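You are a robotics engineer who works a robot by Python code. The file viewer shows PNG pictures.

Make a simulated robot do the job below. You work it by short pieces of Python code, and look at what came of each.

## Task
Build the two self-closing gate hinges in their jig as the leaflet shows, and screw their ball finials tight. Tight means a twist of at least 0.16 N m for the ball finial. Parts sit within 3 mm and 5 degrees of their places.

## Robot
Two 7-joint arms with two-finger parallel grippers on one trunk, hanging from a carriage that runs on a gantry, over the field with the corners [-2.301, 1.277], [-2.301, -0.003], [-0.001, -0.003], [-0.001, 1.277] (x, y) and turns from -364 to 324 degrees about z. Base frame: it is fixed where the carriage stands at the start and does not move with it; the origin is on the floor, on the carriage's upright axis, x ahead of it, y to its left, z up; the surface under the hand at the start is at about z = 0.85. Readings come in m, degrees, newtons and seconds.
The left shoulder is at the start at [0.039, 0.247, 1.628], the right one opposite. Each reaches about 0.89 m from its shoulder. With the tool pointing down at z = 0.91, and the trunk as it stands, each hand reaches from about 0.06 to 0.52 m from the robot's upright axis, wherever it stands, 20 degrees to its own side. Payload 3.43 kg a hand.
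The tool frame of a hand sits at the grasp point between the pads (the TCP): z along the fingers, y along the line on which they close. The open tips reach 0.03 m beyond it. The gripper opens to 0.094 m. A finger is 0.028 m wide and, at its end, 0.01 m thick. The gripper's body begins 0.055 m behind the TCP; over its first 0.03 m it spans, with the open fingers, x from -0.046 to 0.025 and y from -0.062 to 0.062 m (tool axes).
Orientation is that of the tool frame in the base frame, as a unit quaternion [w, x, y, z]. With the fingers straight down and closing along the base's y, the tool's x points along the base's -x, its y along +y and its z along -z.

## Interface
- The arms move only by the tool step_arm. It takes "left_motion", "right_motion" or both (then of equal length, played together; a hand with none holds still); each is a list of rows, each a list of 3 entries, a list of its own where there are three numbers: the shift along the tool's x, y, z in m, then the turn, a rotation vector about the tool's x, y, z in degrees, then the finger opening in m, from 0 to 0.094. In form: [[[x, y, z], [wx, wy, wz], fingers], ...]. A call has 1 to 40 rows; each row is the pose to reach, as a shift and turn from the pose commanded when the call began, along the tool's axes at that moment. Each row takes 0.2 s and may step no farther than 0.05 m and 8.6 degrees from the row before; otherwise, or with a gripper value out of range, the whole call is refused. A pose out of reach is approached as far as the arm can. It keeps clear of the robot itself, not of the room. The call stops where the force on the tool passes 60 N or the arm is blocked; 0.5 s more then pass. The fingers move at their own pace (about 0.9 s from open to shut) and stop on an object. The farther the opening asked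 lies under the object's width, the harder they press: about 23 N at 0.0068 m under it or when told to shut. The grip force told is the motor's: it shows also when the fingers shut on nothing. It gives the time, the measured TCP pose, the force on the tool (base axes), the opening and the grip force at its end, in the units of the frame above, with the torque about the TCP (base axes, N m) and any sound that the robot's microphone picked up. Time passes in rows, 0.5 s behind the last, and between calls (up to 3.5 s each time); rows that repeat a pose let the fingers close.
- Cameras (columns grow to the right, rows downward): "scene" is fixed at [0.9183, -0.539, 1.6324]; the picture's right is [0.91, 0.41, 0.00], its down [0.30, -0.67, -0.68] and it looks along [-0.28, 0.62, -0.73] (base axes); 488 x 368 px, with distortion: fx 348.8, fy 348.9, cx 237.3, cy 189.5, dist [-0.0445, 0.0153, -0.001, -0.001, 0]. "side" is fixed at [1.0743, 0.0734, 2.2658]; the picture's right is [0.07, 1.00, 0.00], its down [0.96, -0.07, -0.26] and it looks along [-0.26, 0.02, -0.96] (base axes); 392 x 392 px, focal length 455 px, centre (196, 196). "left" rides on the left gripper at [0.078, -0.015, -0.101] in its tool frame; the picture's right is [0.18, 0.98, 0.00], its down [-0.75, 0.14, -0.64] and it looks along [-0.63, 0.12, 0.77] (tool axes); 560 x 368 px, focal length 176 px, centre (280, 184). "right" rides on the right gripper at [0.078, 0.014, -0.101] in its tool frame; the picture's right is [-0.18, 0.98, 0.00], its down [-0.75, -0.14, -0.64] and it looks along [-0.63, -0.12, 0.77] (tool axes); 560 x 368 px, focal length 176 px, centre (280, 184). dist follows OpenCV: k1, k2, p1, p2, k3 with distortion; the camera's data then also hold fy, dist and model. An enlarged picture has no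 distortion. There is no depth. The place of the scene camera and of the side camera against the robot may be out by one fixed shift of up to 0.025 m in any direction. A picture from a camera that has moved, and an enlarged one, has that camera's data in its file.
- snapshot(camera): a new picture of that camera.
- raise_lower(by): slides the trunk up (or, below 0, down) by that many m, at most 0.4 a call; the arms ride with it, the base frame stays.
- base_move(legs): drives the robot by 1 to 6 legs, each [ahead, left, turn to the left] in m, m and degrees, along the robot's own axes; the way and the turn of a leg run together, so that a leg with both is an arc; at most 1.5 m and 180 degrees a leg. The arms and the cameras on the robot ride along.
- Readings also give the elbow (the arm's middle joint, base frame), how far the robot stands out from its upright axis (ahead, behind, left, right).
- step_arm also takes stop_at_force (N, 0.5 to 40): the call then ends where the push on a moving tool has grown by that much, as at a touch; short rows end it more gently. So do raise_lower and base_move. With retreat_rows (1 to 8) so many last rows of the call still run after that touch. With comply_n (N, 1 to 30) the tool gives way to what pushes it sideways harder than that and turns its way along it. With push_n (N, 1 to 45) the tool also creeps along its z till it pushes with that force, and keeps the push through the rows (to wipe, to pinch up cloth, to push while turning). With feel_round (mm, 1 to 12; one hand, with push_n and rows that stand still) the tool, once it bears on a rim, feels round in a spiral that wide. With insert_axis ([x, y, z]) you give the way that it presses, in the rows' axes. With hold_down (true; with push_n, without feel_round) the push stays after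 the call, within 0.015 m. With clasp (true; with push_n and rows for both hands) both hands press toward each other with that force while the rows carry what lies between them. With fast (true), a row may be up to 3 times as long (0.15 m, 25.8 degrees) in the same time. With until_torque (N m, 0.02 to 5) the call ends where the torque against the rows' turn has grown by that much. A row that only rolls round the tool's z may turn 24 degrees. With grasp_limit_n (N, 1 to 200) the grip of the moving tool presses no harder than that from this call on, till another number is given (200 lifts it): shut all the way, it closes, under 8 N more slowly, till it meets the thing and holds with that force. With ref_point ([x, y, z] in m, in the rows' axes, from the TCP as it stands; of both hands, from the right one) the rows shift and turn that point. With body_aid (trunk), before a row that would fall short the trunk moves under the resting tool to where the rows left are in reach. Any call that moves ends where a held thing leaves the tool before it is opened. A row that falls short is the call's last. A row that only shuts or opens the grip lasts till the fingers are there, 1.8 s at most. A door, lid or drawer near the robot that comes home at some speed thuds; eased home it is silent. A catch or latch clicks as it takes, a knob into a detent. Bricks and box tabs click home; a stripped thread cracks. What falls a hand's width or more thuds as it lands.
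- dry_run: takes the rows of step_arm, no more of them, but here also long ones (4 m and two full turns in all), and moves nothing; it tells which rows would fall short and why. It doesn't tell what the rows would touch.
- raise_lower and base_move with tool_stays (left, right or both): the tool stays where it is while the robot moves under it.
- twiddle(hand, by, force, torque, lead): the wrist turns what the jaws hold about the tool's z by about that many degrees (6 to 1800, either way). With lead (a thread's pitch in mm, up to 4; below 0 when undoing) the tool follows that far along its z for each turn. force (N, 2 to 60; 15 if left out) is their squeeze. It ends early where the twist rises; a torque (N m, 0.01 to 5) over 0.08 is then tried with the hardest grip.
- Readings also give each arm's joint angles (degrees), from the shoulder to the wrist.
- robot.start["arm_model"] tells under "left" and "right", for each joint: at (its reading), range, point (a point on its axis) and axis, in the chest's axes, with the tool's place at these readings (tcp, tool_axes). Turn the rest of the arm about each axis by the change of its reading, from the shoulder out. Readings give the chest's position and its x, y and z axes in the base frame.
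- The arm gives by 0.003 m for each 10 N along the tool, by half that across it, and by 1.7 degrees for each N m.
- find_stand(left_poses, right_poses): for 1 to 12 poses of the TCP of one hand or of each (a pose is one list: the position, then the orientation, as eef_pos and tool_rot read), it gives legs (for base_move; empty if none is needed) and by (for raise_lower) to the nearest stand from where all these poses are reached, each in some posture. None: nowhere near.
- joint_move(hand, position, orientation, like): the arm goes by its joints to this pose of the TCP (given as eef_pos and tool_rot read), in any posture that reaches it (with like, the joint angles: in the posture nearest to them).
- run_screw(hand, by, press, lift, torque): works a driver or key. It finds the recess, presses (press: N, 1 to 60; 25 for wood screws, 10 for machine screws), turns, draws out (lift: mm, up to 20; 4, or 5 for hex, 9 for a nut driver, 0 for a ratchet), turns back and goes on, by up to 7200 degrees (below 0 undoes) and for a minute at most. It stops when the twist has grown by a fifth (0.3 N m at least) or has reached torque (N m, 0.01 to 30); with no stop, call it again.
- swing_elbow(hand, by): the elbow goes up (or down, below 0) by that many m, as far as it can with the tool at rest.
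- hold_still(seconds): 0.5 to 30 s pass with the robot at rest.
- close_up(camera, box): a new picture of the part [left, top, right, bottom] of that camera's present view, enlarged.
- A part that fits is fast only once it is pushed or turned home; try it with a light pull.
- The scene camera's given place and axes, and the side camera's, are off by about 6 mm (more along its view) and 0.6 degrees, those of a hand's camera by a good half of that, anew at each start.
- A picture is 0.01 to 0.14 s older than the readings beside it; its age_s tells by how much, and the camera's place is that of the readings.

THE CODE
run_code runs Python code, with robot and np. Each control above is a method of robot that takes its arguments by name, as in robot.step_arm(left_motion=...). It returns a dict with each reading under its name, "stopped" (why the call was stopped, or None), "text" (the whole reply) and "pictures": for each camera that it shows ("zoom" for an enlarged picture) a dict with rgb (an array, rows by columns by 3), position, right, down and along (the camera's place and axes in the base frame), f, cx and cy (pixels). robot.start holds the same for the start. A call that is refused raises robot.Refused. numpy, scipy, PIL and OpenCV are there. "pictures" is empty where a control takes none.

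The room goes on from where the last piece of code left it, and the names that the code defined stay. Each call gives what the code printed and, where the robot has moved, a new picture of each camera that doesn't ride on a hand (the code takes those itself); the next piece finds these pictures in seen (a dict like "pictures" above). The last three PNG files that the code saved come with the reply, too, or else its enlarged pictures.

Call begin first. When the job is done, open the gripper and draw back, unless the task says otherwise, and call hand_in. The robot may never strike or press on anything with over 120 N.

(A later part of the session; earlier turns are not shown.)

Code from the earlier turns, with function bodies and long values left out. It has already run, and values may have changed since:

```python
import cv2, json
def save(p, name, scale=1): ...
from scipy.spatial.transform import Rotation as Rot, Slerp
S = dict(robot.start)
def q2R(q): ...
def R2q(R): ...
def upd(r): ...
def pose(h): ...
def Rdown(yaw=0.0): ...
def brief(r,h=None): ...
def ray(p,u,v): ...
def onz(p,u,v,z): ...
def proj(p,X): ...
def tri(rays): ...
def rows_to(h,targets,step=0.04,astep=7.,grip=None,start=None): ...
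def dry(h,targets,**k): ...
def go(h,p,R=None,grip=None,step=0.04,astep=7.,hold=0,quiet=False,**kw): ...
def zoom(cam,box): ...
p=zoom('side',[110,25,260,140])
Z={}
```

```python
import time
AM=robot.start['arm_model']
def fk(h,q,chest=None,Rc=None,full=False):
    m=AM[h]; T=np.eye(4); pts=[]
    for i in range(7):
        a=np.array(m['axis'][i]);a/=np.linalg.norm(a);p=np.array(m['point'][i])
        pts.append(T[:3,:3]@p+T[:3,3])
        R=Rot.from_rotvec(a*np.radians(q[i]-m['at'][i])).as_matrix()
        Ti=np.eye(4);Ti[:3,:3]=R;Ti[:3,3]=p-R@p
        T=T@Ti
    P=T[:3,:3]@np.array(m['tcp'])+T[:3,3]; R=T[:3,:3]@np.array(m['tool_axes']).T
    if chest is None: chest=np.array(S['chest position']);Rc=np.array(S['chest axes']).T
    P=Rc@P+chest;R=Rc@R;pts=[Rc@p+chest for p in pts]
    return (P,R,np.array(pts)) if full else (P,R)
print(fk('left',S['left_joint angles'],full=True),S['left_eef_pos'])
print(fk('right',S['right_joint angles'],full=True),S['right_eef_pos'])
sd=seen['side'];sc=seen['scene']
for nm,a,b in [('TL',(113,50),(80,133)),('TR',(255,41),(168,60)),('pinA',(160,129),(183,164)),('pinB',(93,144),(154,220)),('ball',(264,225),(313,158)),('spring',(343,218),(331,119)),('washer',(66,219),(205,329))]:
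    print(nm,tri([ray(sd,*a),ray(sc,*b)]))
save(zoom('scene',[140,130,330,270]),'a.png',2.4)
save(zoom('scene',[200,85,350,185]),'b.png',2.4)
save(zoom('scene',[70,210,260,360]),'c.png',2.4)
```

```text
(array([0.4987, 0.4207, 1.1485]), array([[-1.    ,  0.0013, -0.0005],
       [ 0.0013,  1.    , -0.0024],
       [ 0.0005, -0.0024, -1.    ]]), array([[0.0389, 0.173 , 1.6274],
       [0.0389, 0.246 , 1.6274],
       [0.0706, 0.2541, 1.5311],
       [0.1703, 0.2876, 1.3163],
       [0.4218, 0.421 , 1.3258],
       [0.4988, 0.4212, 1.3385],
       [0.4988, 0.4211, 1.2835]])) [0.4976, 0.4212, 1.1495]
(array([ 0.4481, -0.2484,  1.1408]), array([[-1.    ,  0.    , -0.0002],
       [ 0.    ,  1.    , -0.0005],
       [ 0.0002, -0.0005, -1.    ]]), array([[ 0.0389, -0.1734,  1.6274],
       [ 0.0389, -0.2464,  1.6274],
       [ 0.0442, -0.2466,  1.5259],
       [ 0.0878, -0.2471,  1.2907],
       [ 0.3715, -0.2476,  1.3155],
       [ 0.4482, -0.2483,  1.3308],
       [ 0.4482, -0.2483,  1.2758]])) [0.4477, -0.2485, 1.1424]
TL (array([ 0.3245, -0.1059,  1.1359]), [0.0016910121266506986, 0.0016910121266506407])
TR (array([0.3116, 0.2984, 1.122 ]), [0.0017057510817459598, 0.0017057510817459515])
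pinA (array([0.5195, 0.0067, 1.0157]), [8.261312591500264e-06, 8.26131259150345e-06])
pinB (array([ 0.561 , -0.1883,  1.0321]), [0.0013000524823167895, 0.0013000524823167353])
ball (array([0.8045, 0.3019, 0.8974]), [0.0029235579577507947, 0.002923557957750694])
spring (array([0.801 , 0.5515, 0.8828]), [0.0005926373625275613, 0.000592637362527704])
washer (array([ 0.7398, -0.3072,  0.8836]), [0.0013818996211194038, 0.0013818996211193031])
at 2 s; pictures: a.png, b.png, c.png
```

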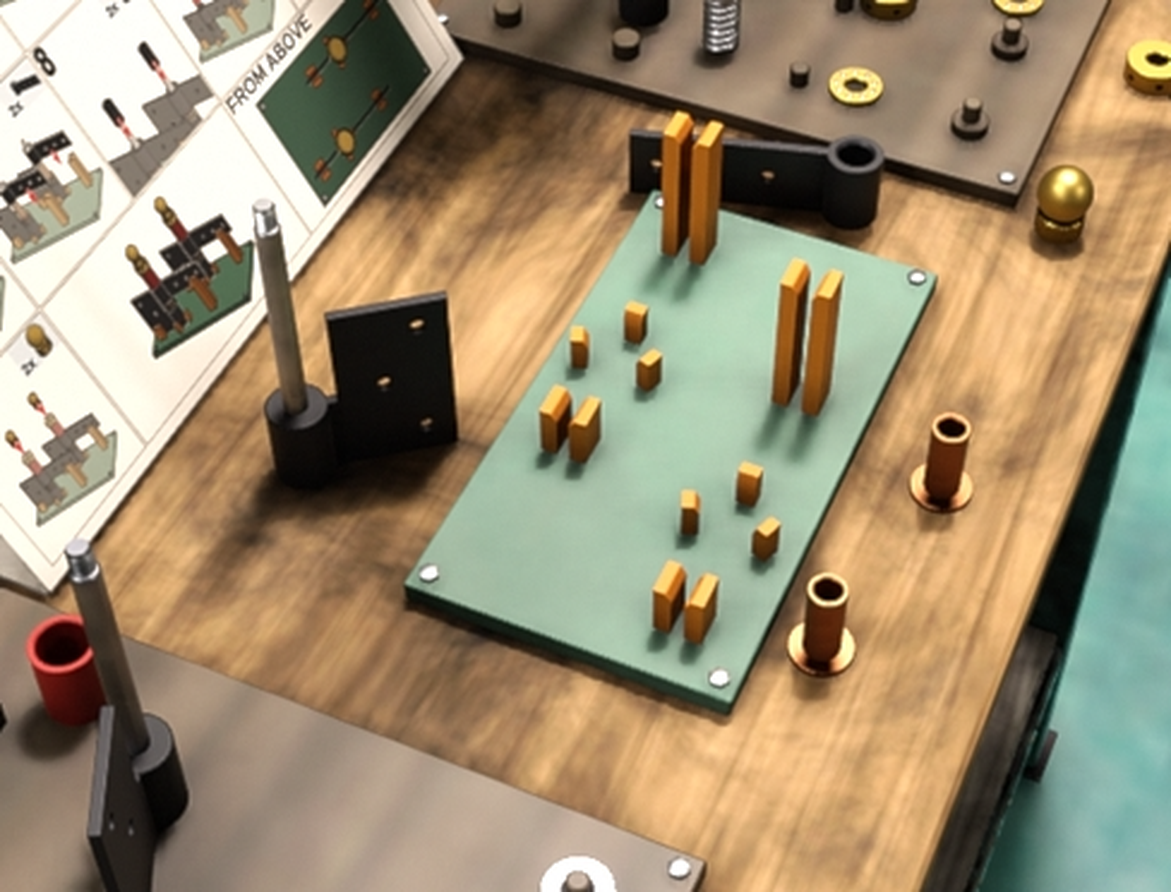

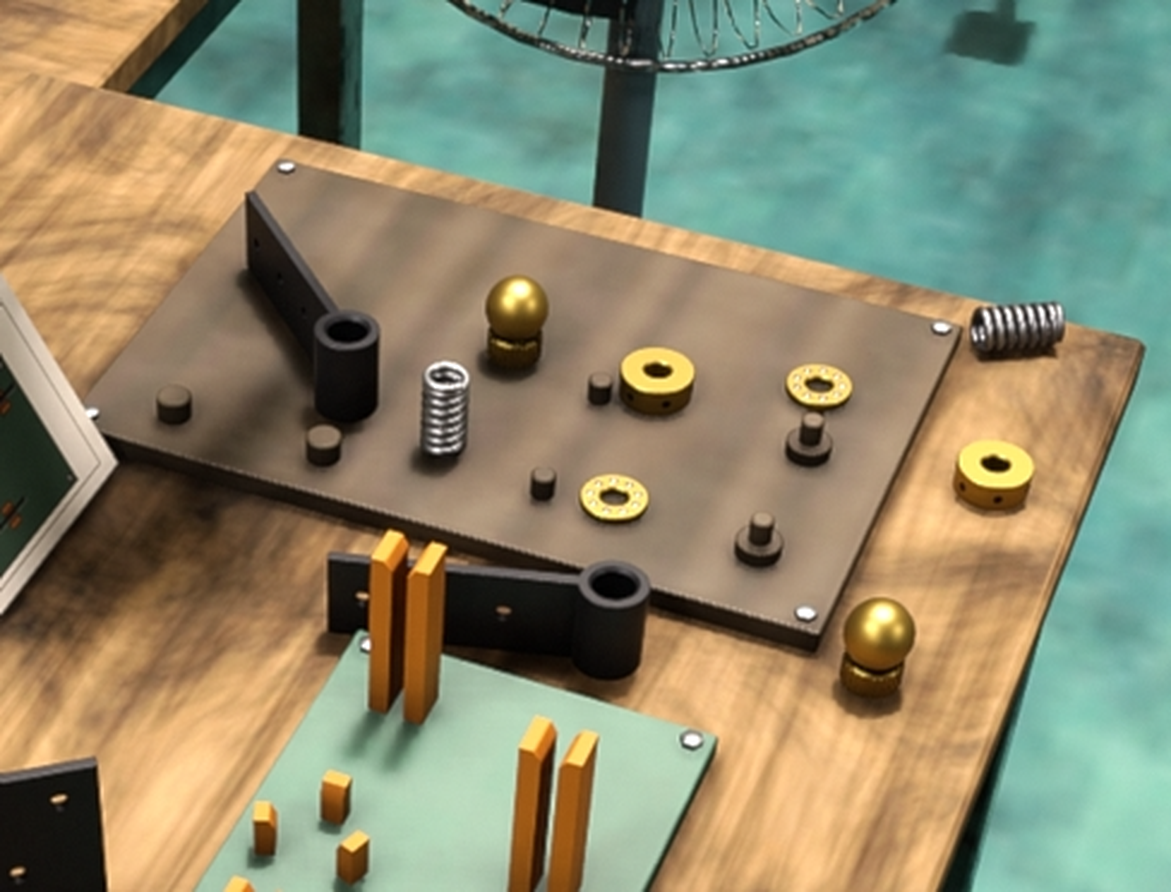

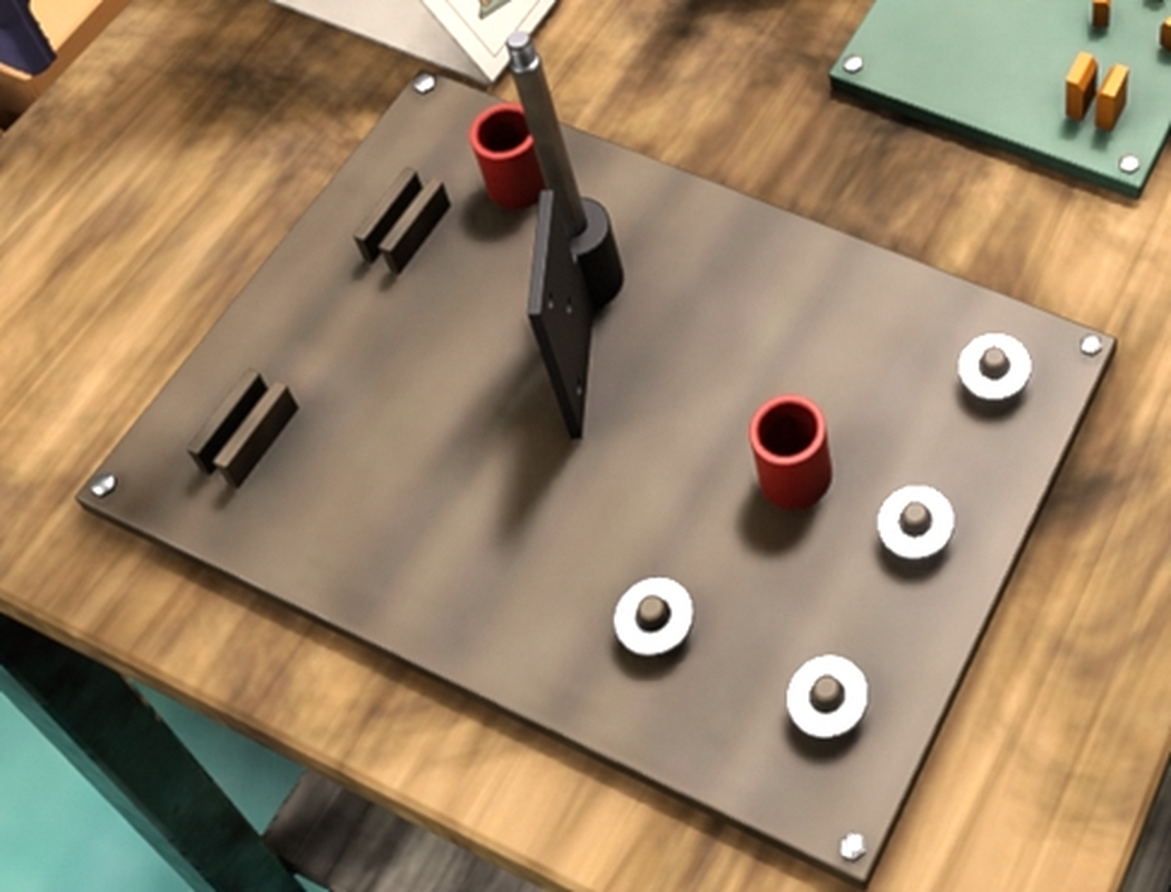

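```python
from scipy.optimize import least_squares
def chest_of(y,head,z): 
    return np.array([0,y,z]),Rot.from_euler('z',head,degrees=True).as_matrix()
def ik(h,P,R,chest,Rc,q0=None,elbow_up=0.02,freeyaw=False,n=4):
    lo=np.array(AM[h]['range'])[:,0]+3;hi=np.array(AM[h]['range'])[:,1]-3
    best=None;rng=np.random.default_rng(0)
    for k in range(n):
        x0=np.clip(q0,lo+.1,hi-.1) if (q0 is not None and k==0) else lo+(hi-lo)*(0.25+0.5*rng.random(7))
        def res(q):
            p,r,pts=fk(h,q,chest,Rc,True)
            e=(r[:,2]-R[:,2]) if freeyaw else Rot.from_matrix(R.T@r).as_rotvec()
            return np.r_[(p-P)*10,e*2,elbow_up*(2.0-pts[3][2]),0.01*(q-(lo+hi)/2)/(hi-lo)]
        s=least_squares(res,x0,bounds=(lo,hi),max_nfev=60,x_scale=30)
        if best is None or s.cost<best.cost: best=s
        if q0 is not None and np.linalg.norm(s.fun[:6])<0.005: break
    p,r,pts=fk(h,best.x,chest,Rc,True)
    return best.x,np.linalg.norm(best.fun[:6])/10,pts
T=[[0.63,0.13,0.92],[0.73,0.03,0.92],[0.63,0.13,1.07],[0.73,0.03,1.07],[0.74,-0.31,0.89],[0.8,0.1,0.89],[0.52,0.0,0.95]]
t0=time.time()
for head,z in [(-90,1.45),(-70,1.42)]:
    print(head,z)
    for P in T:
        q,e,pts=ik('left',np.array(P),Rdown(),*chest_of(0,head,z),freeyaw=True,n=2)
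        print(P,q.round(0),round(e,4),pts[3])
print(time.time()-t0)
```

```text
-90 1.45
[0.63, 0.13, 0.92] [ -16.   90. -107.   88.   33.    2.   -0.] 0.0 [ 0.585  -0.0232  1.4244]
[0.73, 0.03, 0.92] [134.  87. 119.  74.  18.  18.  -0.] 0.0 [ 0.5859 -0.0421  1.4313]
[0.63, 0.13, 1.07] [167.  68.  63. 107.  38.   9.  -0.] 0.0 [ 0.57   -0.0497  1.5539]
[0.73, 0.03, 1.07] [  10.  118. -106.   94.    5.   24.    0.] 0.0 [ 0.56   -0.0092  1.5776]
[0.74, -0.31, 0.89] [  38.   51. -144.    5.   18.   57.   -2.] 0.0202 [ 0.4977 -0.1586  1.254 ]
[0.8, 0.1, 0.89] [-33.  72. -74.  35.  23.  36.   0.] 0.0 [0.559  0.0264 1.3338]
[0.52, 0.0, 0.95] [   9.  103. -106.  118.    6.  -15.   -0.] 0.0 [ 0.5829 -0.0238  1.496 ]
-70 1.42
[0.63, 0.13, 0.92] [133.  71. 131.  99.   8.   4.   0.] 0.0 [0.58   0.0845 1.4656]
[0.73, 0.03, 0.92] [  26.   61. -144.    5.   64.   58.   -0.] 0.0707 [0.535  0.0914 1.2478]
[0.63, 0.13, 1.07] [156.  49. 105. 116.  12.  12.   0.] 0.0 [0.5335 0.0566 1.6002]
[0.73, 0.03, 1.07] [142.  48. 126.  97.  10.  25.  -0.] 0.0 [0.547  0.004  1.5708]
[0.74, -0.31, 0.89] [  63.   30. -144.   11.  -31.   49.   -0.] 0.0044 [ 0.4785 -0.1432  1.2612]
[0.8, 0.1, 0.89] [ 54.  55. 144.  34.  61.   6.   0.] 0.0 [0.5596 0.0226 1.2926]
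[0.52, 0.0, 0.95] [-21. 105. -44. 121. -25. -15.   0.] 0.0 [0.5732 0.1196 1.4721]
1.4620802402496338
at 2 s; pictures: none, as the robot has not moved
```

```python
r=upd(robot.base_move(legs=[[0,0,-70]])); print(r['text'])
p=robot.snapshot(camera='left')['pictures']['left'];save(p,'a.png',2)
p=robot.snapshot(camera='right')['pictures']['right'];save(p,'b.png',2)
```

```text
time: 5.7
left_eef_pos: [0.5755, -0.3059, 1.1485]
left_tool_rot: [0.0, 0.56, 0.828, 0.001]
left_contact_force: [-0.5, 0.3, 0.7]
left_torque: [-0.01, 0.01, 0.02]
left_finger_gap: 0.0941
left_finger_force: 0.0
left_joint angles: [18.0, 4.6, 27.6, 80.1, -28.0, -99.4, 0.1]
left_elbow: [0.3297, -0.0488, 1.3148]
right_eef_pos: [-0.0638, -0.5093, 1.1418]
right_tool_rot: [0.0, 0.559, 0.829, 0.0]
right_contact_force: [-0.4, -0.1, -0.6]
right_torque: [0.02, -0.01, 0.02]
right_finger_gap: 0.094
right_finger_force: 0.0
right_joint angles: [3.0, 0.0, 0.2, 98.4, 0.4, -101.3, -0.6]
right_elbow: [-0.1959, -0.1717, 1.2901]
trunk travel left (down, up): [-0.781, 0.0]
robot x, y, heading: [-0.0006, 0.0013, -68.1]
stands out: [0.546, 0.094, 0.482, 0.31]
chest position: [-0.0012, -0.0001, 1.6274]
chest axes: [[0.3735, -0.9276, 0.0], [0.9276, 0.3735, -0.0002], [0.0002, 0.0001, 1.0]]
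at 6 s; pictures: scene, side, a.png, b.png
```

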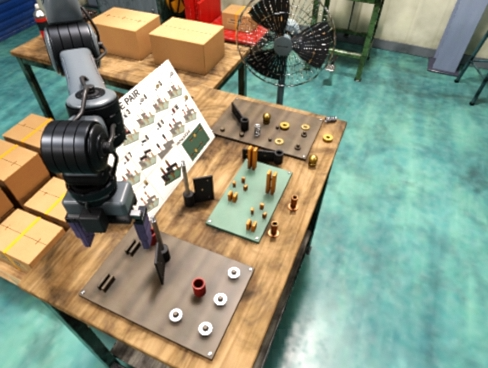

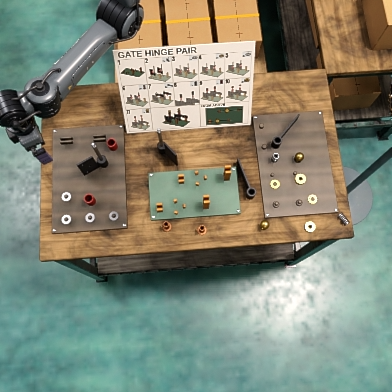

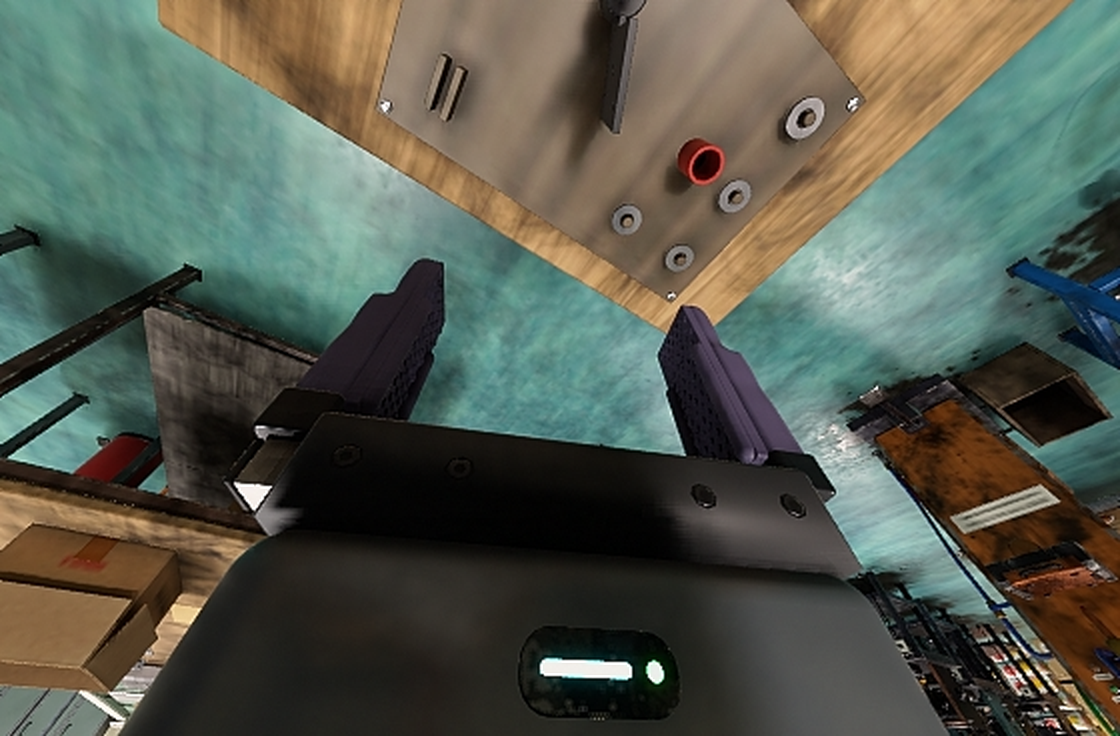

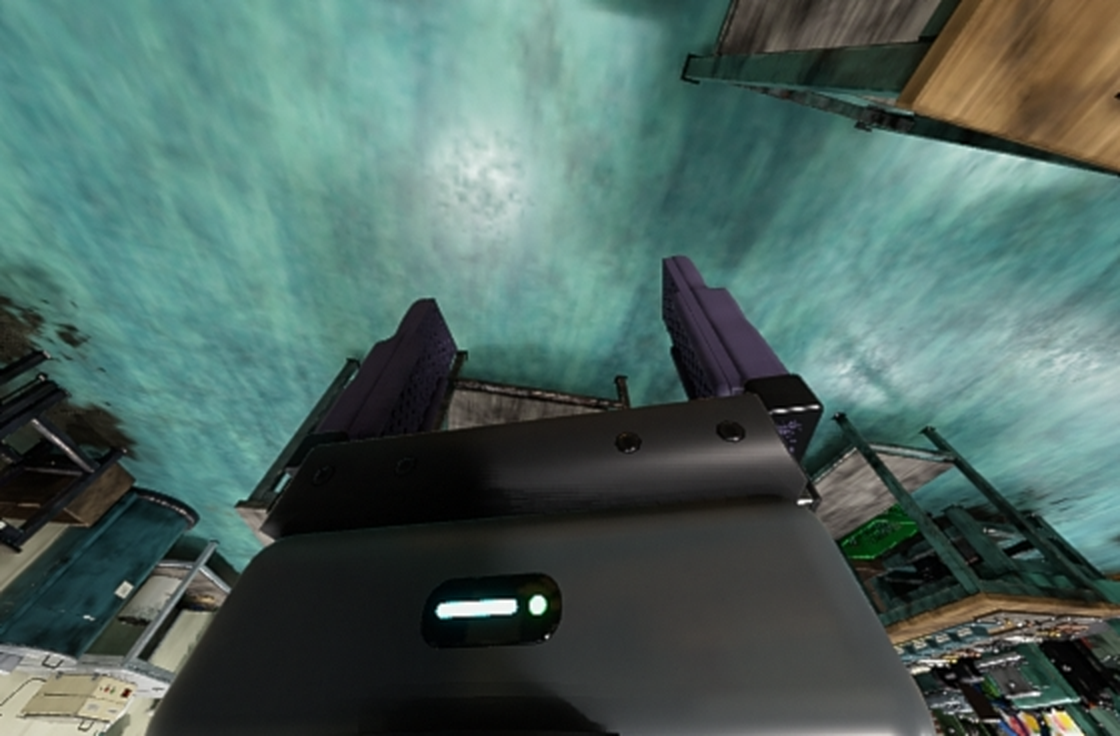

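```python
print(dry('left',[([0.66,0.05,1.13],Rdown(-90))]))
r=go('left',[0.66,0.05,1.13],Rdown(-90))
def mosaic(cam,box,k=4):
    W,H={'left':(560,368),'right':(560,368),'side':(392,392),'scene':(488,368)}[cam]
    tw,th=W/k,H/k
    l,t,r_,b=box; l=max(l,0);t=max(t,0);r_=min(r_,W);b=min(b,H)
    nx=max(1,int(np.ceil((r_-l)/(tw*0.94)-1e-6)));ny=max(1,int(np.ceil((b-t)/(th*0.94)-1e-6)))
    tiles=[]
    for j in range(ny):
        for i in range(nx):
            x0=l+i*tw*0.94;y0=t+j*th*0.94
            x0=min(x0,W-tw);y0=min(y0,H-th)
            tiles.append(zoom(cam,[x0,y0,x0+tw,y0+th]))
    t0=tiles[0];f=t0['f']
    f0,cx0,cy0={'left':(176.3,280,184),'right':(176.3,280,184),'side':(455.2,196,196),'scene':(348.8,237.3,189.5)}[cam]
    s=f/f0;cx=(cx0-l)*s;cy=(cy0-t)*s
    out=np.zeros((int((b-t)*s),int((r_-l)*s),3),np.uint8)
    for tl in tiles:
        a=f/tl['f']
        M=np.array([[a,0,cx-a*tl['cx']+0.5*(a-1)],[0,a,cy-a*tl['cy']+0.5*(a-1)]])
        w=cv2.warpAffine(tl['rgb'],M,(out.shape[1],out.shape[0]),flags=cv2.INTER_CUBIC,borderMode=cv2.BORDER_REPLICATE)
        m=cv2.warpAffine(np.full(tl['rgb'].shape[:2],255,np.uint8),M,(out.shape[1],out.shape[0]),flags=cv2.INTER_NEAREST)>0
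        out[m]=w[m]
    p={k_:np.array(t0[k_]) for k_ in ('position','right','down','along')}
    p.update(rgb=out,f=f,cx=cx,cy=cy,cam=cam)
    if cam in('left','right'): p['tool']=pose(cam)
    return p
t0=time.time()
p=mosaic('left',[60,0,500,230],3);save(p,'a.png');print(time.time()-t0,p['rgb'].shape,p['f'],p['position'],p['tool'])
```

```text
every row is in reach
left p [0.6602 0.0484 1.1284] z [-0.0042  0.0014 -1.    ] x [-0.0028  1.      0.0014] F [-0.3, -0.4, 0.7] T [-0.01, -0.02, 0.02] gap 0.0941 ff 0.0 elb [0.3037, 0.0464, 1.297] J [3.6, 3.9, 71.2, 94.0, -14.5, -99.3, -78.9]
stopped None t 9.6
2.9181110858917236 (689, 1319, 3) 528.7 [0.6458 0.1256 1.2296] (array([0.6602, 0.0484, 1.1284]), array([[-0.0028,  1.    , -0.0042],
       [ 1.    ,  0.0028,  0.0014],
       [ 0.0014, -0.0042, -1.    ]]))
at 10 s; pictures: scene, side, a.png
```

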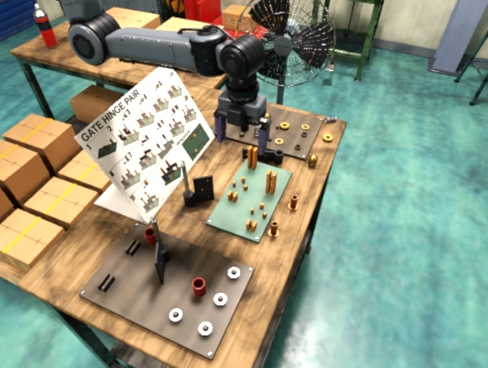

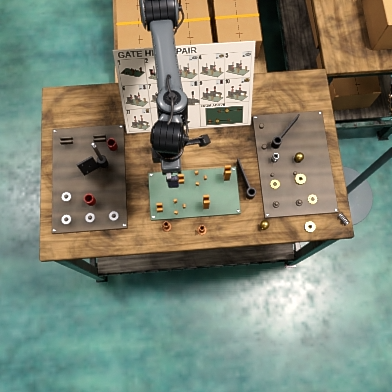

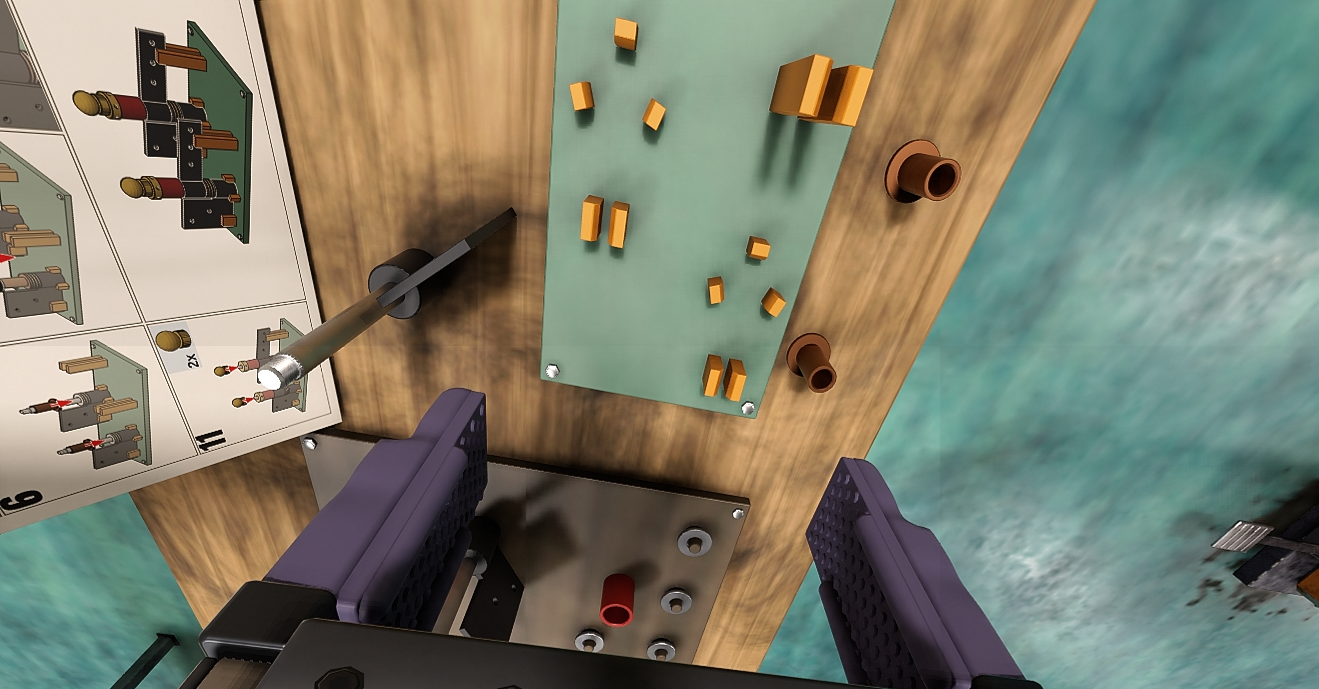

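```python
def Rt(yaw,tx=0,ty=0): return Rdown(yaw)@Rot.from_euler('xy',[tx,ty],degrees=True).as_matrix()
V=[p]
plan=[([0.66,0.15,1.12],Rt(-90)),([0.70,0.12,1.12],Rt(-160)),([0.64,0.0,1.13],Rt(-150,0,15)),([0.68,-0.05,1.13],Rt(-90,15,0)),([0.68,0.05,1.11],Rt(0)),([0.66,0.0,1.13],Rt(60)),([0.66,0.10,1.11],Rt(90)),([0.66,0.14,1.12],Rt(140)),([0.66,0.02,1.12],Rt(90,0,20)),([0.66,0.1,1.12],Rt(0,0,20)),([0.66,0.12,1.12],Rt(-90,0,20))]
for P,R in plan:
    d=dry('left',[(P,R)])
    if 'every row' not in d: print('skip',P,d); continue
    r=go('left',P,R,hold=2)
    V.append(mosaic('left',[60,0,500,230],3))
print(len(V))
save(V[2],'a.png');save(V[7],'b.png');save(V[-1],'c.png')
```

```text
left p [0.6614 0.1516 1.1215] z [ 0.0071 -0.0071 -0.9999] x [ 0.      1.     -0.0071] F [0.1, 0.3, -0.5] T [0.02, 0.01, -0.03] gap 0.0941 ff 0.1 elb [0.3129, 0.0635, 1.2972] J [3.2, 6.2, 86.4, 90.9, -18.4, -97.4, -90.2]
stopped None t 10.7
left p [0.699  0.1195 1.1199] z [-0.005   0.0052 -1.    ] x [ 0.9408  0.3389 -0.0029] F [0.0, -0.3, -0.7] T [0.0, 0.03, -0.01] gap 0.0941 ff 0.1 elb [0.3614, 0.0698, 1.3101] J [5.7, 14.6, 86.4, 79.5, -48.2, -97.0, -130.7]
stopped None t 13.4
left p [0.6385 0.0014 1.1298] z [ 0.226   0.1289 -0.9656] x [0.8336 0.4873 0.2601] F [0.0, -0.5, 2.0] T [-0.02, 0.01, 0.02] gap 0.0941 ff 0.0 elb [0.2739, 0.1196, 1.2964] J [-10.9, 4.8, 53.3, 102.5, -35.7, -88.9, -97.5]
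stopped None t 14.7
left p [ 0.6816 -0.0512  1.1304] z [-0.2621 -0.001  -0.965 ] x [ 0.0026  1.     -0.0018] F [0.3, -0.6, 0.9] T [0.02, -0.02, -0.04] gap 0.0941 ff 0.0 elb [0.3771, 0.008, 1.3184] J [14.0, 13.5, 60.1, 75.4, -10.5, -109.3, -72.0]
stopped None t 17.3
left p [0.6796 0.0485 1.1102] z [-0.002 -0.002 -1.   ] x [-1.    -0.002  0.002] F [0.4, 1.0, 0.0] T [-0.01, 0.02, 0.01] gap 0.0941 ff 0.0 elb [0.324, 0.0615, 1.3004] J [1.9, 8.3, 60.7, 87.0, 25.7, -95.7, -18.4]
stopped None t 20.6
left p [0.66   0.0007 1.1294] z [ 0.0087  0.005  -0.9999] x [-0.4999 -0.866  -0.0087] F [0.0, 0.8, 0.3] T [0.05, 0.0, 0.01] gap 0.0941 ff 0.0 elb [0.338, 0.0779, 1.3013] J [-1.6, 12.7, 42.7, 89.0, 58.2, -101.7, 27.2]
stopped None t 23.0
left p [0.6597 0.1021 1.1122] z [-0.0042 -0.0014 -1.    ] x [ 0.0057 -1.      0.0014] F [0.3, 0.3, 0.3] T [-0.01, 0.01, -0.01] gap 0.0941 ff 0.1 elb [0.3378, 0.0901, 1.3006] J [-2.0, 12.5, 57.2, 83.9, 65.9, -99.2, 34.8]
stopped None t 24.4
left p [0.6607 0.1383 1.1174] z [-0.0033 -0.0031 -1.    ] x [ 0.7633 -0.646  -0.0005] F [-0.2, 0.5, -0.9] T [0.0, -0.03, -0.01] gap 0.0941 ff 0.0 elb [0.3388, 0.0983, 1.303] J [-3.5, 13.7, 61.6, 83.7, 66.5, -100.6, 79.5]
stopped None t 26.6
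left p [0.6594 0.0195 1.1196] z [-0.0002 -0.3346 -0.9423] x [-0.0014 -0.9423  0.3346] F [-0.1, -0.8, -0.5] T [0.0, -0.03, 0.02] gap 0.0941 ff 0.0 elb [0.3298, -0.0016, 1.3018] J [13.3, 4.3, 73.6, 88.6, 44.8, -101.4, 40.5]
stopped None t 28.7
skip [0.66, 0.1, 1.12] left hand would fall short: row 11, 12, 13 (row 11: the arm would meet the robot's body; short by 0.003 m and 3.0 degrees; another posture of the arm reaches the last pose; with body_aid the robot looks for a place from which the rows are in reach)
skip [0.66, 0.12, 1.12] left hand would fall short: row 12, 13, 14, 15, 16, 17, 18, 19, 20, 21, 22, 23, 24, 25, 26 (row 12: the arm would meet the robot's body; short by 0.004 m and 7.0 degrees; another posture of the arm reaches the last pose; with body_aid the robot looks for a place from which the rows are in reach)
10
at 29 s; pictures: scene, side, a.png, b.png, c.png
```

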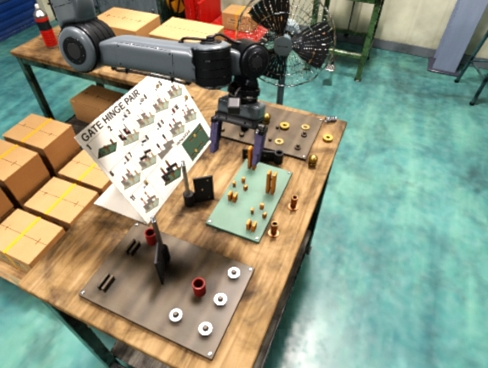

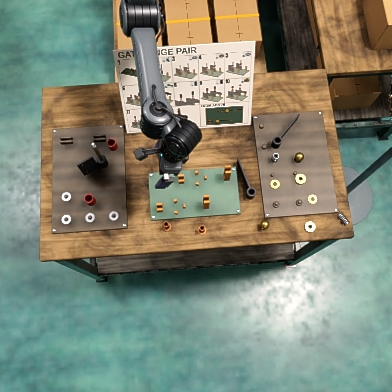

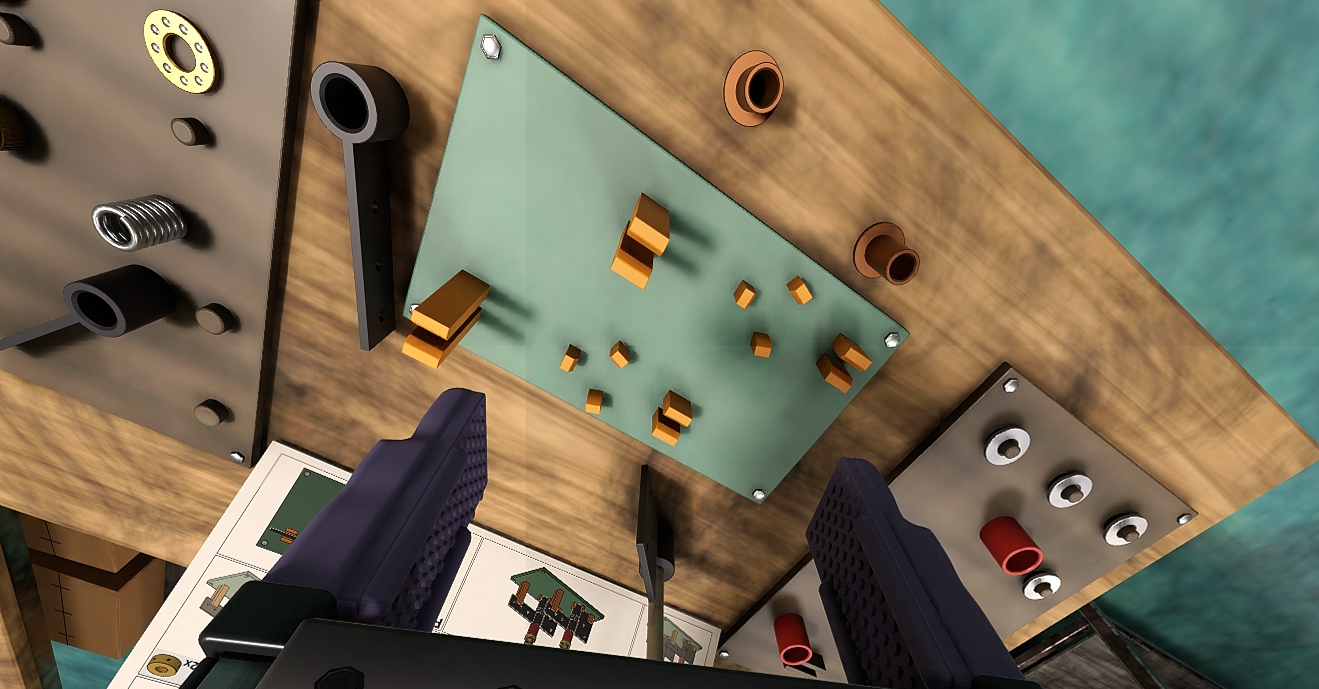

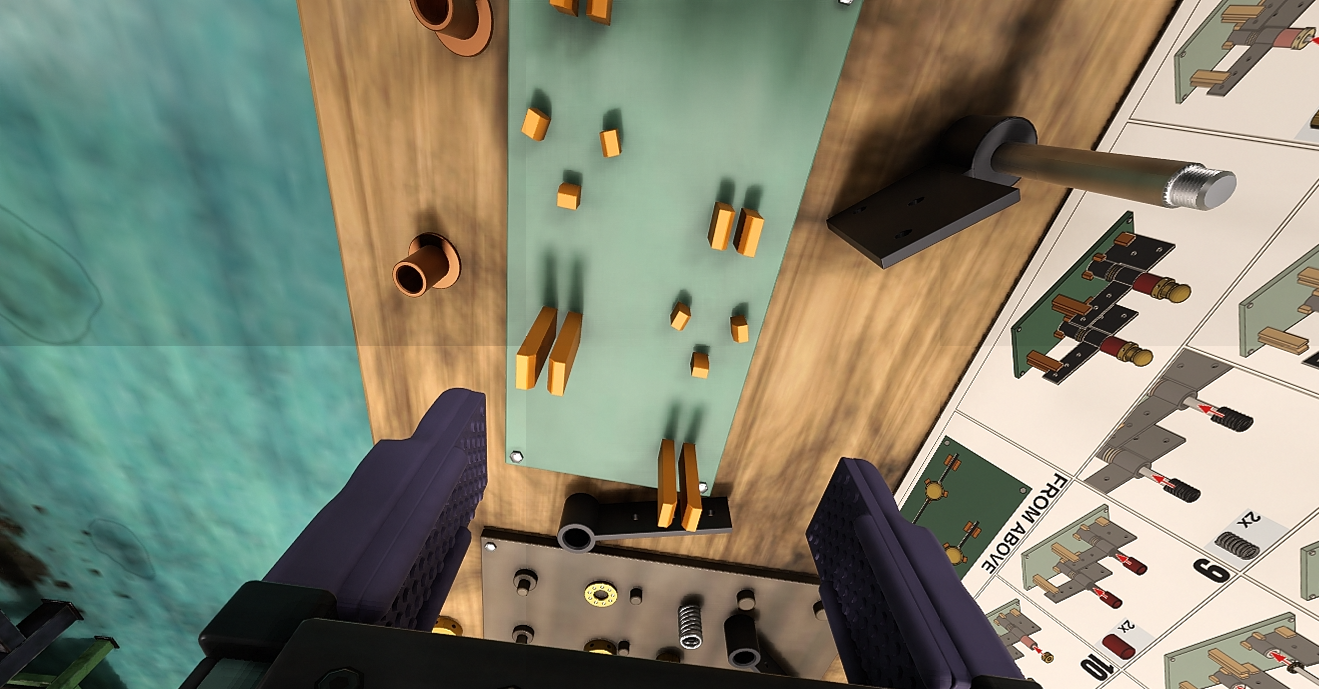

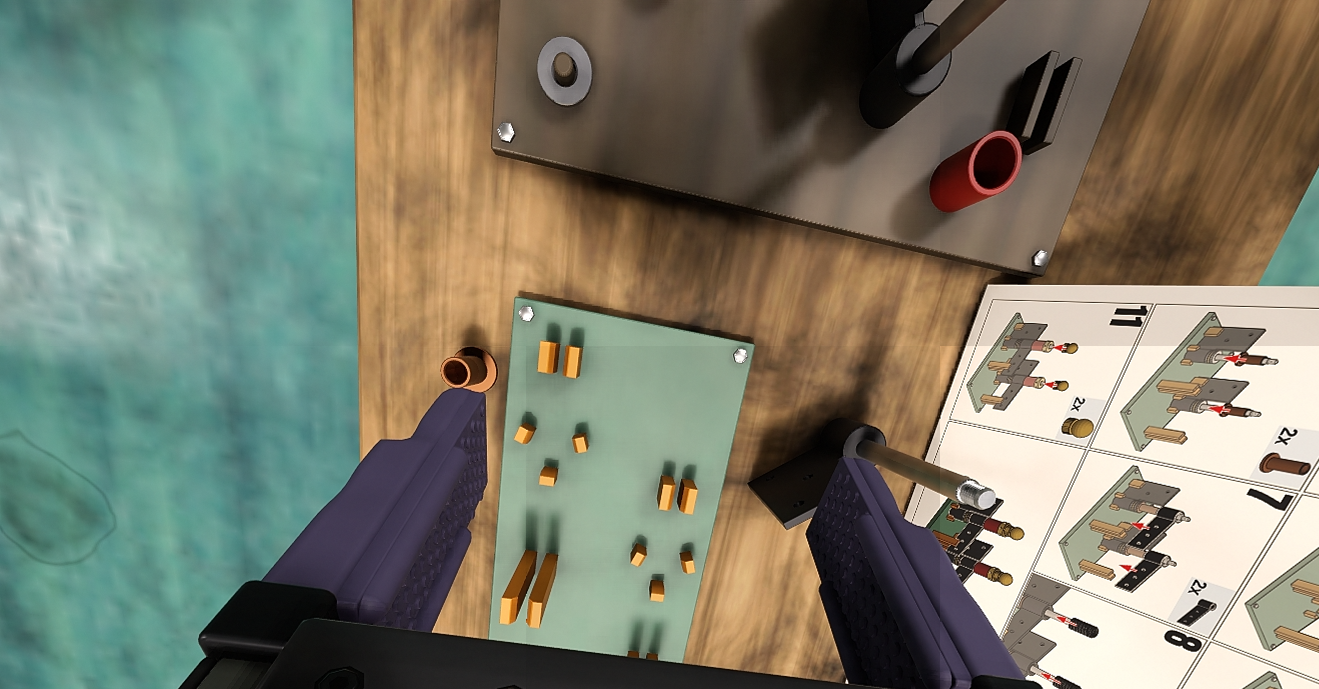

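```python
import pickle
def Rc_of(p): return np.c_[p['right'],p['down'],p['along']]
# gripper mask (3x mosaic, box 60,0,500,230)
gm=np.full((689,1319),255,np.uint8)
cv2.fillPoly(gm,[np.array([[190,689],[190,620],[240,570],[370,430],[440,380],[495,380],[495,500],[450,620],[830,655],[795,530],[835,448],[875,450],[940,520],[1060,689]])],0)
def planeH(p,O,ex,ey,res):
    K=np.array([[p['f'],0,p['cx']-0.5],[0,p['f'],p['cy']-0.5],[0,0,1]])
    Rc=Rc_of(p)
    return K@Rc.T@np.c_[np.array(ex)*res,np.array(ey)*res,np.array(O)-p['position']]
def rect(p,O,ex,ey,res,size,mask=None):
    H=planeH(p,O,ex,ey,res)
    im=cv2.warpPerspective(p['rgb'],H,size,flags=cv2.INTER_CUBIC|cv2.WARP_INVERSE_MAP)
    m=cv2.warpPerspective(mask if mask is not None else np.full(p['rgb'].shape[:2],255,np.uint8),H,size,flags=cv2.INTER_NEAREST|cv2.WARP_INVERSE_MAP)
    uu,vv=np.meshgrid(np.arange(size[0]),np.arange(size[1]))
    m[(H[2,0]*uu+H[2,1]*vv+H[2,2])<0.02]=0
    return im,m,H
sift=cv2.SIFT_create(contrastThreshold=0.015)
def feats(p,mask):
    out=[]
    ey=np.array([0.46-0.31,0,0.86-1.11]);ey/=np.linalg.norm(ey)
    for pi,(O,ex,ey_,res,size) in enumerate([([0.4,-0.4,0.85],[0,1,0],[1,0,0],0.0006,(1700,800)),([0.29,-0.15,1.14],[0,1,0],ey,0.0005,(1000,700))]):
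        im,m,H=rect(p,O,ex,ey_,res,size,mask)
        m=cv2.erode(m,np.ones((15,15),np.uint8))
        k,d=sift.detectAndCompute(cv2.cvtColor(im,cv2.COLOR_RGB2GRAY),m)
        if d is None: out.append((np.zeros((0,2)),np.zeros((0,2)),None));continue
        xy=np.array([a.pt for a in k]);uv=cv2.perspectiveTransform(xy[None],H)[0]+0.5
        out.append((xy*res,uv,d))
    return out
F=[feats(p,gm) for p in V]
bf=cv2.BFMatcher()
par={}
def find(a):
    while par.setdefault(a,a)!=a: a=par[a]
    return a
for i in range(len(V)):
    row=[]
    for j in range(i+1,len(V)):
        c=[]
        for pi in (0,1):
            xa,ua,da=F[i][pi];xb,ub,db=F[j][pi]
            if da is None or db is None or len(db)<2: c.append(0);continue
            mk=(np.linalg.norm(xa[:,None]-xb[None],axis=2)<0.025).astype(np.uint8)
            ms=[m[0] for m in bf.knnMatch(da,db,k=2,mask=mk) if len(m)==2 and m[0].distance<0.7*m[1].distance and m[0].distance<250]
            if len(ms)<10: c.append(0);continue
            A=np.array([xa[m.queryIdx] for m in ms]);B=np.array([xb[m.trainIdx] for m in ms])
            Hh,inl=cv2.findHomography(A*1000,B*1000,cv2.RANSAC,0.7)
            if inl is None or inl.sum()<10: c.append(0);continue
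            for m,ok in zip(ms,inl[:,0]):
                if ok: par[find((i,pi,m.queryIdx))]=find((j,pi,m.trainIdx))
            c.append(int(inl.sum()))
        row.append(c)
    print(i,row)
tr={}
for a in list(par): tr.setdefault(find(a),[]).append(a)
tracks=[t for t in tr.values() if len({a[0] for a in t})==len(t) and len(t)>=3]
print(len(tracks),sum(t[0][1]==0 for t in tracks))
```

```text
0 [[239, 87], [307, 26], [311, 29], [170, 70], [240, 0], [198, 34], [133, 37], [112, 52], [178, 92]]
1 [[209, 15], [238, 51], [121, 64], [153, 0], [276, 94], [151, 122], [155, 98], [129, 115]]
2 [[401, 12], [181, 0], [219, 0], [215, 28], [178, 19], [240, 38], [180, 0]]
3 [[339, 30], [204, 0], [336, 126], [175, 144], [278, 67], [306, 24]]
4 [[102, 0], [175, 0], [74, 36], [77, 71], [234, 95]]
5 [[172, 0], [120, 0], [97, 0], [98, 0]]
6 [[172, 214], [265, 74], [254, 22]]
7 [[227, 69], [78, 41]]
8 [[109, 75]]
9 []
1509 1151
at 29 s; pictures: none, as the robot has not moved
```

```python
from scipy.sparse import lil_matrix
def T4(p,R):
    T=np.eye(4);T[:3,:3]=R;T[:3,3]=p;return T
def dT(x): return T4(x[:3],Rot.from_rotvec(x[3:6]).as_matrix())
def logT(T): return np.r_[T[:3,3],Rot.from_matrix(T[:3,:3]).as_rotvec()]
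inv=np.linalg.inv
M=[T4(*p['tool']) for p in V]
Cn=[T4(p['position'],Rc_of(p)) for p in V]
for m,c in zip(M,Cn): print(logT(inv(m)@c)*[1000,1000,1000,57.3,57.3,57.3])
# commanded chain
Cmd=[M[0]]
for k,(P,R) in enumerate(plan[:9]): Cmd.append(Cmd[-1]@inv(M[k])@T4(P,R))
obs=[];X0=[];pl=[]
for t in tracks:
    rs=[ray(V[a[0]],*F[a[0]][a[1]][1][a[2]]) for a in t]
    X,e=tri(rs)
    if max(e)>0.01: continue
    for a in t: obs.append((a[0],len(X0),*F[a[0]][a[1]][1][a[2]]))
    X0.append(X);pl.append(t[0][1])
obs=np.array(obs);X0=np.array(X0);pl=np.array(pl);ci=obs[:,0].astype(int);pi_=obs[:,1].astype(int)
nv=len(V);f3,cx3,cy3=V[0]['f'],V[0]['cx'],V[0]['cy']
def cams(x): return [Cn[i]@dT(x[6*i:6*i+6]) for i in range(nv)]
def res(x):
    C=np.array(cams(x));X=x[6*nv+3:].reshape(-1,3);k=x[6*nv:6*nv+3]
    d=np.einsum('nji,nj->ni',C[ci,:3,:3],X[pi_]-C[ci,:3,3])
    uv=d[:,:2]/d[:,2:]*f3*(1+k[0])+[cx3+k[1]*100,cy3+k[2]*100]
    return np.r_[(uv-obs[:,2:]).ravel(),x[:6*nv]*30,k*[100,100,100]]
x0=np.r_[np.zeros(6*nv+3),X0.ravel()]
Sp=lil_matrix((2*len(obs)+6*nv+3,len(x0)),dtype=int)
for n,(c,p_) in enumerate(zip(ci,pi_)):
    Sp[2*n:2*n+2,6*c:6*c+6]=1;Sp[2*n:2*n+2,6*nv:6*nv+3]=1;Sp[2*n:2*n+2,6*nv+3+3*p_:6*nv+6+3*p_]=1
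for n in range(6*nv+3): Sp[2*len(obs)+n,n]=1
t0=time.time()
sol=least_squares(res,x0,jac_sparsity=Sp,loss='soft_l1',f_scale=0.5,x_scale='jac',max_nfev=60,tr_options=dict(atol=1e-10,btol=1e-10,maxiter=500))
e=np.linalg.norm(sol.fun[:2*len(obs)].reshape(-1,2),axis=1)
print(time.time()-t0,np.median(e),np.percentile(e,90),sol.x[6*nv:6*nv+3])
Cb=cams(sol.x);Xb=sol.x[6*nv+3:].reshape(-1,3)
X_nom=np.mean([inv(m)@c for m,c in zip(M,Cn)],axis=0);U,_,Vt=np.linalg.svd(X_nom[:3,:3]);X_nom[:3,:3]=U@Vt
def handeye(Ms,freeC0=False):
    def r_(x):
        W=dT(x[6:12]);out=[]
        for m,c in zip(Ms,Cb):
            c2=c.copy();c2[:3,3]=(c[:3,3]-[0.66,0,1])*(1+x[12])
            c2=T4([0.66,0,1],np.eye(3))@W@c2
            mm=(dT(x[13:19])@m) if False else m
            out.append(logT(inv(mm)@c2@inv(X_nom@dT(x[:6])))*[1000,1000,1000,200,200,200])
        return np.r_[np.ravel(out),x[:3]*1000/3*0.5,x[3:6]*57.3/0.35*0.5]
    s=least_squares(r_,np.zeros(13))
    print('HE',s.x[:3]*1000,s.x[3:6]*57.3,'W',s.x[6:9]*1000,s.x[9:12]*57.3,s.x[12])
    print((s.fun[:-6].reshape(-1,6)*[1,1,1,.2865,.2865,.2865]).round(2))
    return s.x
he1=handeye(M);he2=handeye(Cmd)
```

```text
[  77.3841  -14.6104 -101.0291  -33.17    -27.6326   75.9459]
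[  76.5912  -15.4912 -100.5562  -33.27    -27.4951   75.8232]
[  76.2993  -15.5885 -100.4217  -33.2247  -27.7295   75.8805]
[  77.2851  -15.3508 -101.7388  -33.1951  -27.5331   75.931 ]
[  79.5526  -14.9985 -100.2136  -33.2138  -27.4719   76.0077]
[  78.8279  -13.3438 -100.5159  -33.4635  -27.6628   75.9036]
[  75.9926  -12.7736 -100.4993  -33.3263  -27.5601   75.9726]
[ 76.2152 -12.7473 -99.4483 -33.355  -27.7519  76.0827]
[  75.8691  -14.0115 -102.9014  -33.254   -27.5706   76.0193]
[  77.4359  -13.0831 -103.6599  -33.2042  -27.5726   75.879 ]
6.819823265075684 0.14598978160187212 0.4076812226264881 [0.0004 0.0002 0.0019]
HE [-0.1875 -1.8635  2.4498] [-0.3722 -0.0488 -0.1996] W [ 0.9448 -1.4131 -3.8589] [-0.0454  0.0501  0.139 ] 0.0037028586518522864
[[-0.37  0.87  0.07 -0.    0.    0.07]
 [-0.26 -0.18  0.49  0.01  0.01 -0.04]
 [-0.03 -0.34 -0.04  0.01 -0.06  0.  ]
 [-0.05  0.33 -0.28  0.03  0.03 -0.03]
 [-0.1  -0.38  0.27  0.    0.03  0.02]
 [ 0.63  0.23  0.09  0.01 -0.14 -0.01]
 [-0.16  0.38 -0.2  -0.06  0.02 -0.08]
 [ 0.26 -0.2   1.07 -0.1  -0.08  0.08]
 [-0.04 -0.46 -0.81  0.02  0.02  0.05]
 [ 0.11 -0.24 -0.57  0.08  0.09 -0.08]]
HE [-0.7145 -1.7078  2.5707] [-0.3971  0.1423 -0.4963] W [ 0.8806 -2.1727 -5.6756] [0.1546 0.2138 0.452 ] 0.002674833719095841
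[[-1.46  1.01  1.99  0.12  0.23  0.11]
 [ 0.17  0.78  0.55 -0.28 -0.16  0.  ]
 [ 0.15 -0.22 -0.17  0.08 -0.03  0.23]
 [-0.22 -1.34 -0.14  0.05  0.15 -0.07]
 [ 0.57  0.33 -0.15  0.06 -0.09  0.16]
 [ 0.93 -0.83 -0.2   0.18  0.1  -0.01]
 [ 0.27  0.01 -0.12  0.11 -0.16 -0.09]
 [-1.13  0.46 -1.19 -0.09 -0.04 -0.25]
 [ 0.   -0.05 -0.46 -0.25  0.07 -0.04]
 [ 0.72 -0.16 -0.03  0.03 -0.14 -0.11]]
at 29 s; pictures: none, as the robot has not moved
```

```python
he3=handeye([c@inv(X_nom) for c in Cn])
print(X_nom)
x=he1
def toW(P): 
    return (dT(x[6:12])@np.c_[(P-[0.66,0,1])*(1+x[12]),np.ones(len(P))].T).T[:,:3]+[0.66,0,1]
Xw=toW(Xb)
A=Xw[pl==0];A=A[abs(A[:,2]-np.median(A[:,2]))<0.002]
co=np.linalg.lstsq(np.c_[A[:,0]-0.66,A[:,1],np.ones(len(A))],A[:,2],rcond=None)[0];print('table',co,len(A),np.std(A[:,2]))
A=Xw[pl==1];c=A.mean(0);n=np.linalg.svd(A-c)[2][2];print('leaf',c,n,np.median(abs((A-c)@n)))
r=robot.snapshot(camera='left');print(r['text'],r.keys())
r=robot.hold_still(seconds=1);print(r['text']);print(S['left_eef_pos'],S['left_tool_rot'])
```

```text
HE [-0.4453 -0.6815  1.9004] [-0.3737  0.0304 -0.3146] W [ 0.1122  0.2029 -0.8828] [0.0003 0.0587 0.2819] -0.004498604900963431
[[ 0.39  0.63 -0.01 -0.09  0.02  0.05]
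 [ 0.37 -0.19 -0.22  0.02  0.01  0.11]
 [-0.25  0.27 -0.7  -0.07  0.03  0.01]
 [ 0.24  0.03  0.45  0.08 -0.03  0.01]
 [-0.83 -0.83 -0.35  0.04 -0.08 -0.02]
 [ 0.25  0.43 -0.35  0.04  0.04  0.02]
 [ 0.04  0.38 -0.68 -0.03 -0.01 -0.09]
 [ 0.72 -0.29 -0.54 -0.09  0.01 -0.1 ]
 [-0.02 -0.04  0.84  0.07 -0.05 -0.01]
 [-0.94 -0.39  1.59  0.05  0.   -0.02]]
[[ 0.1841 -0.7534 -0.6312  0.0771]
 [ 0.9829  0.1409  0.1184 -0.0142]
 [-0.0002 -0.6422  0.7665 -0.1011]
 [ 0.      0.      0.      1.    ]]
table [ 0.0001 -0.0008  0.849 ] 1129 0.0005075656019770183
leaf [0.4048 0.0603 0.9201] [0.8382 0.0069 0.5453] 0.0017035503889472536
taken dict_keys(['stopped', 'text', 'taken', 'pictures'])
time: 29.7
left_eef_pos: [0.6595, 0.0195, 1.1196]
left_tool_rot: [0.12, 0.697, -0.697, 0.12]
left_contact_force: [0.7, -0.2, 0.5]
left_mean force: [0.22, -0.22, -0.12]
left_torque: [0.01, -0.02, -0.01]
left_finger_gap: 0.0941
left_finger_force: 0.1
left_joint angles: [13.2, 4.3, 73.6, 88.6, 44.8, -101.4, 40.6]
left_elbow: [0.3298, -0.0016, 1.3018]
right_eef_pos: [-0.0621, -0.5097, 1.1405]
right_tool_rot: [0.0, 0.559, 0.829, 0.0]
right_contact_force: [0.4, 0.4, -0.3]
right_mean force: [-0.27, 0.04, 0.04]
right_torque: [-0.01, 0.02, 0.03]
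right_finger_gap: 0.094
right_finger_force: 0.0
right_joint angles: [3.0, 0.1, 0.1, 98.4, 0.4, -101.4, -0.5]
right_elbow: [-0.196, -0.1753, 1.2921]
trunk travel left (down, up): [-0.781, 0.0]
robot x, y, heading: [-0.0006, 0.0013, -68.0]
stands out: [0.495, 0.094, 0.7, 0.31]
chest position: [-0.001, -0.0001, 1.6269]
chest axes: [[0.3746, -0.9272, 0.0], [0.9272, 0.3746, 0.0], [0.0, 0.0, 1.0]]
[0.6594, 0.0195, 1.1196] [-0.12, -0.696, 0.697, -0.12]
at 30 s; pictures: scene, side
```

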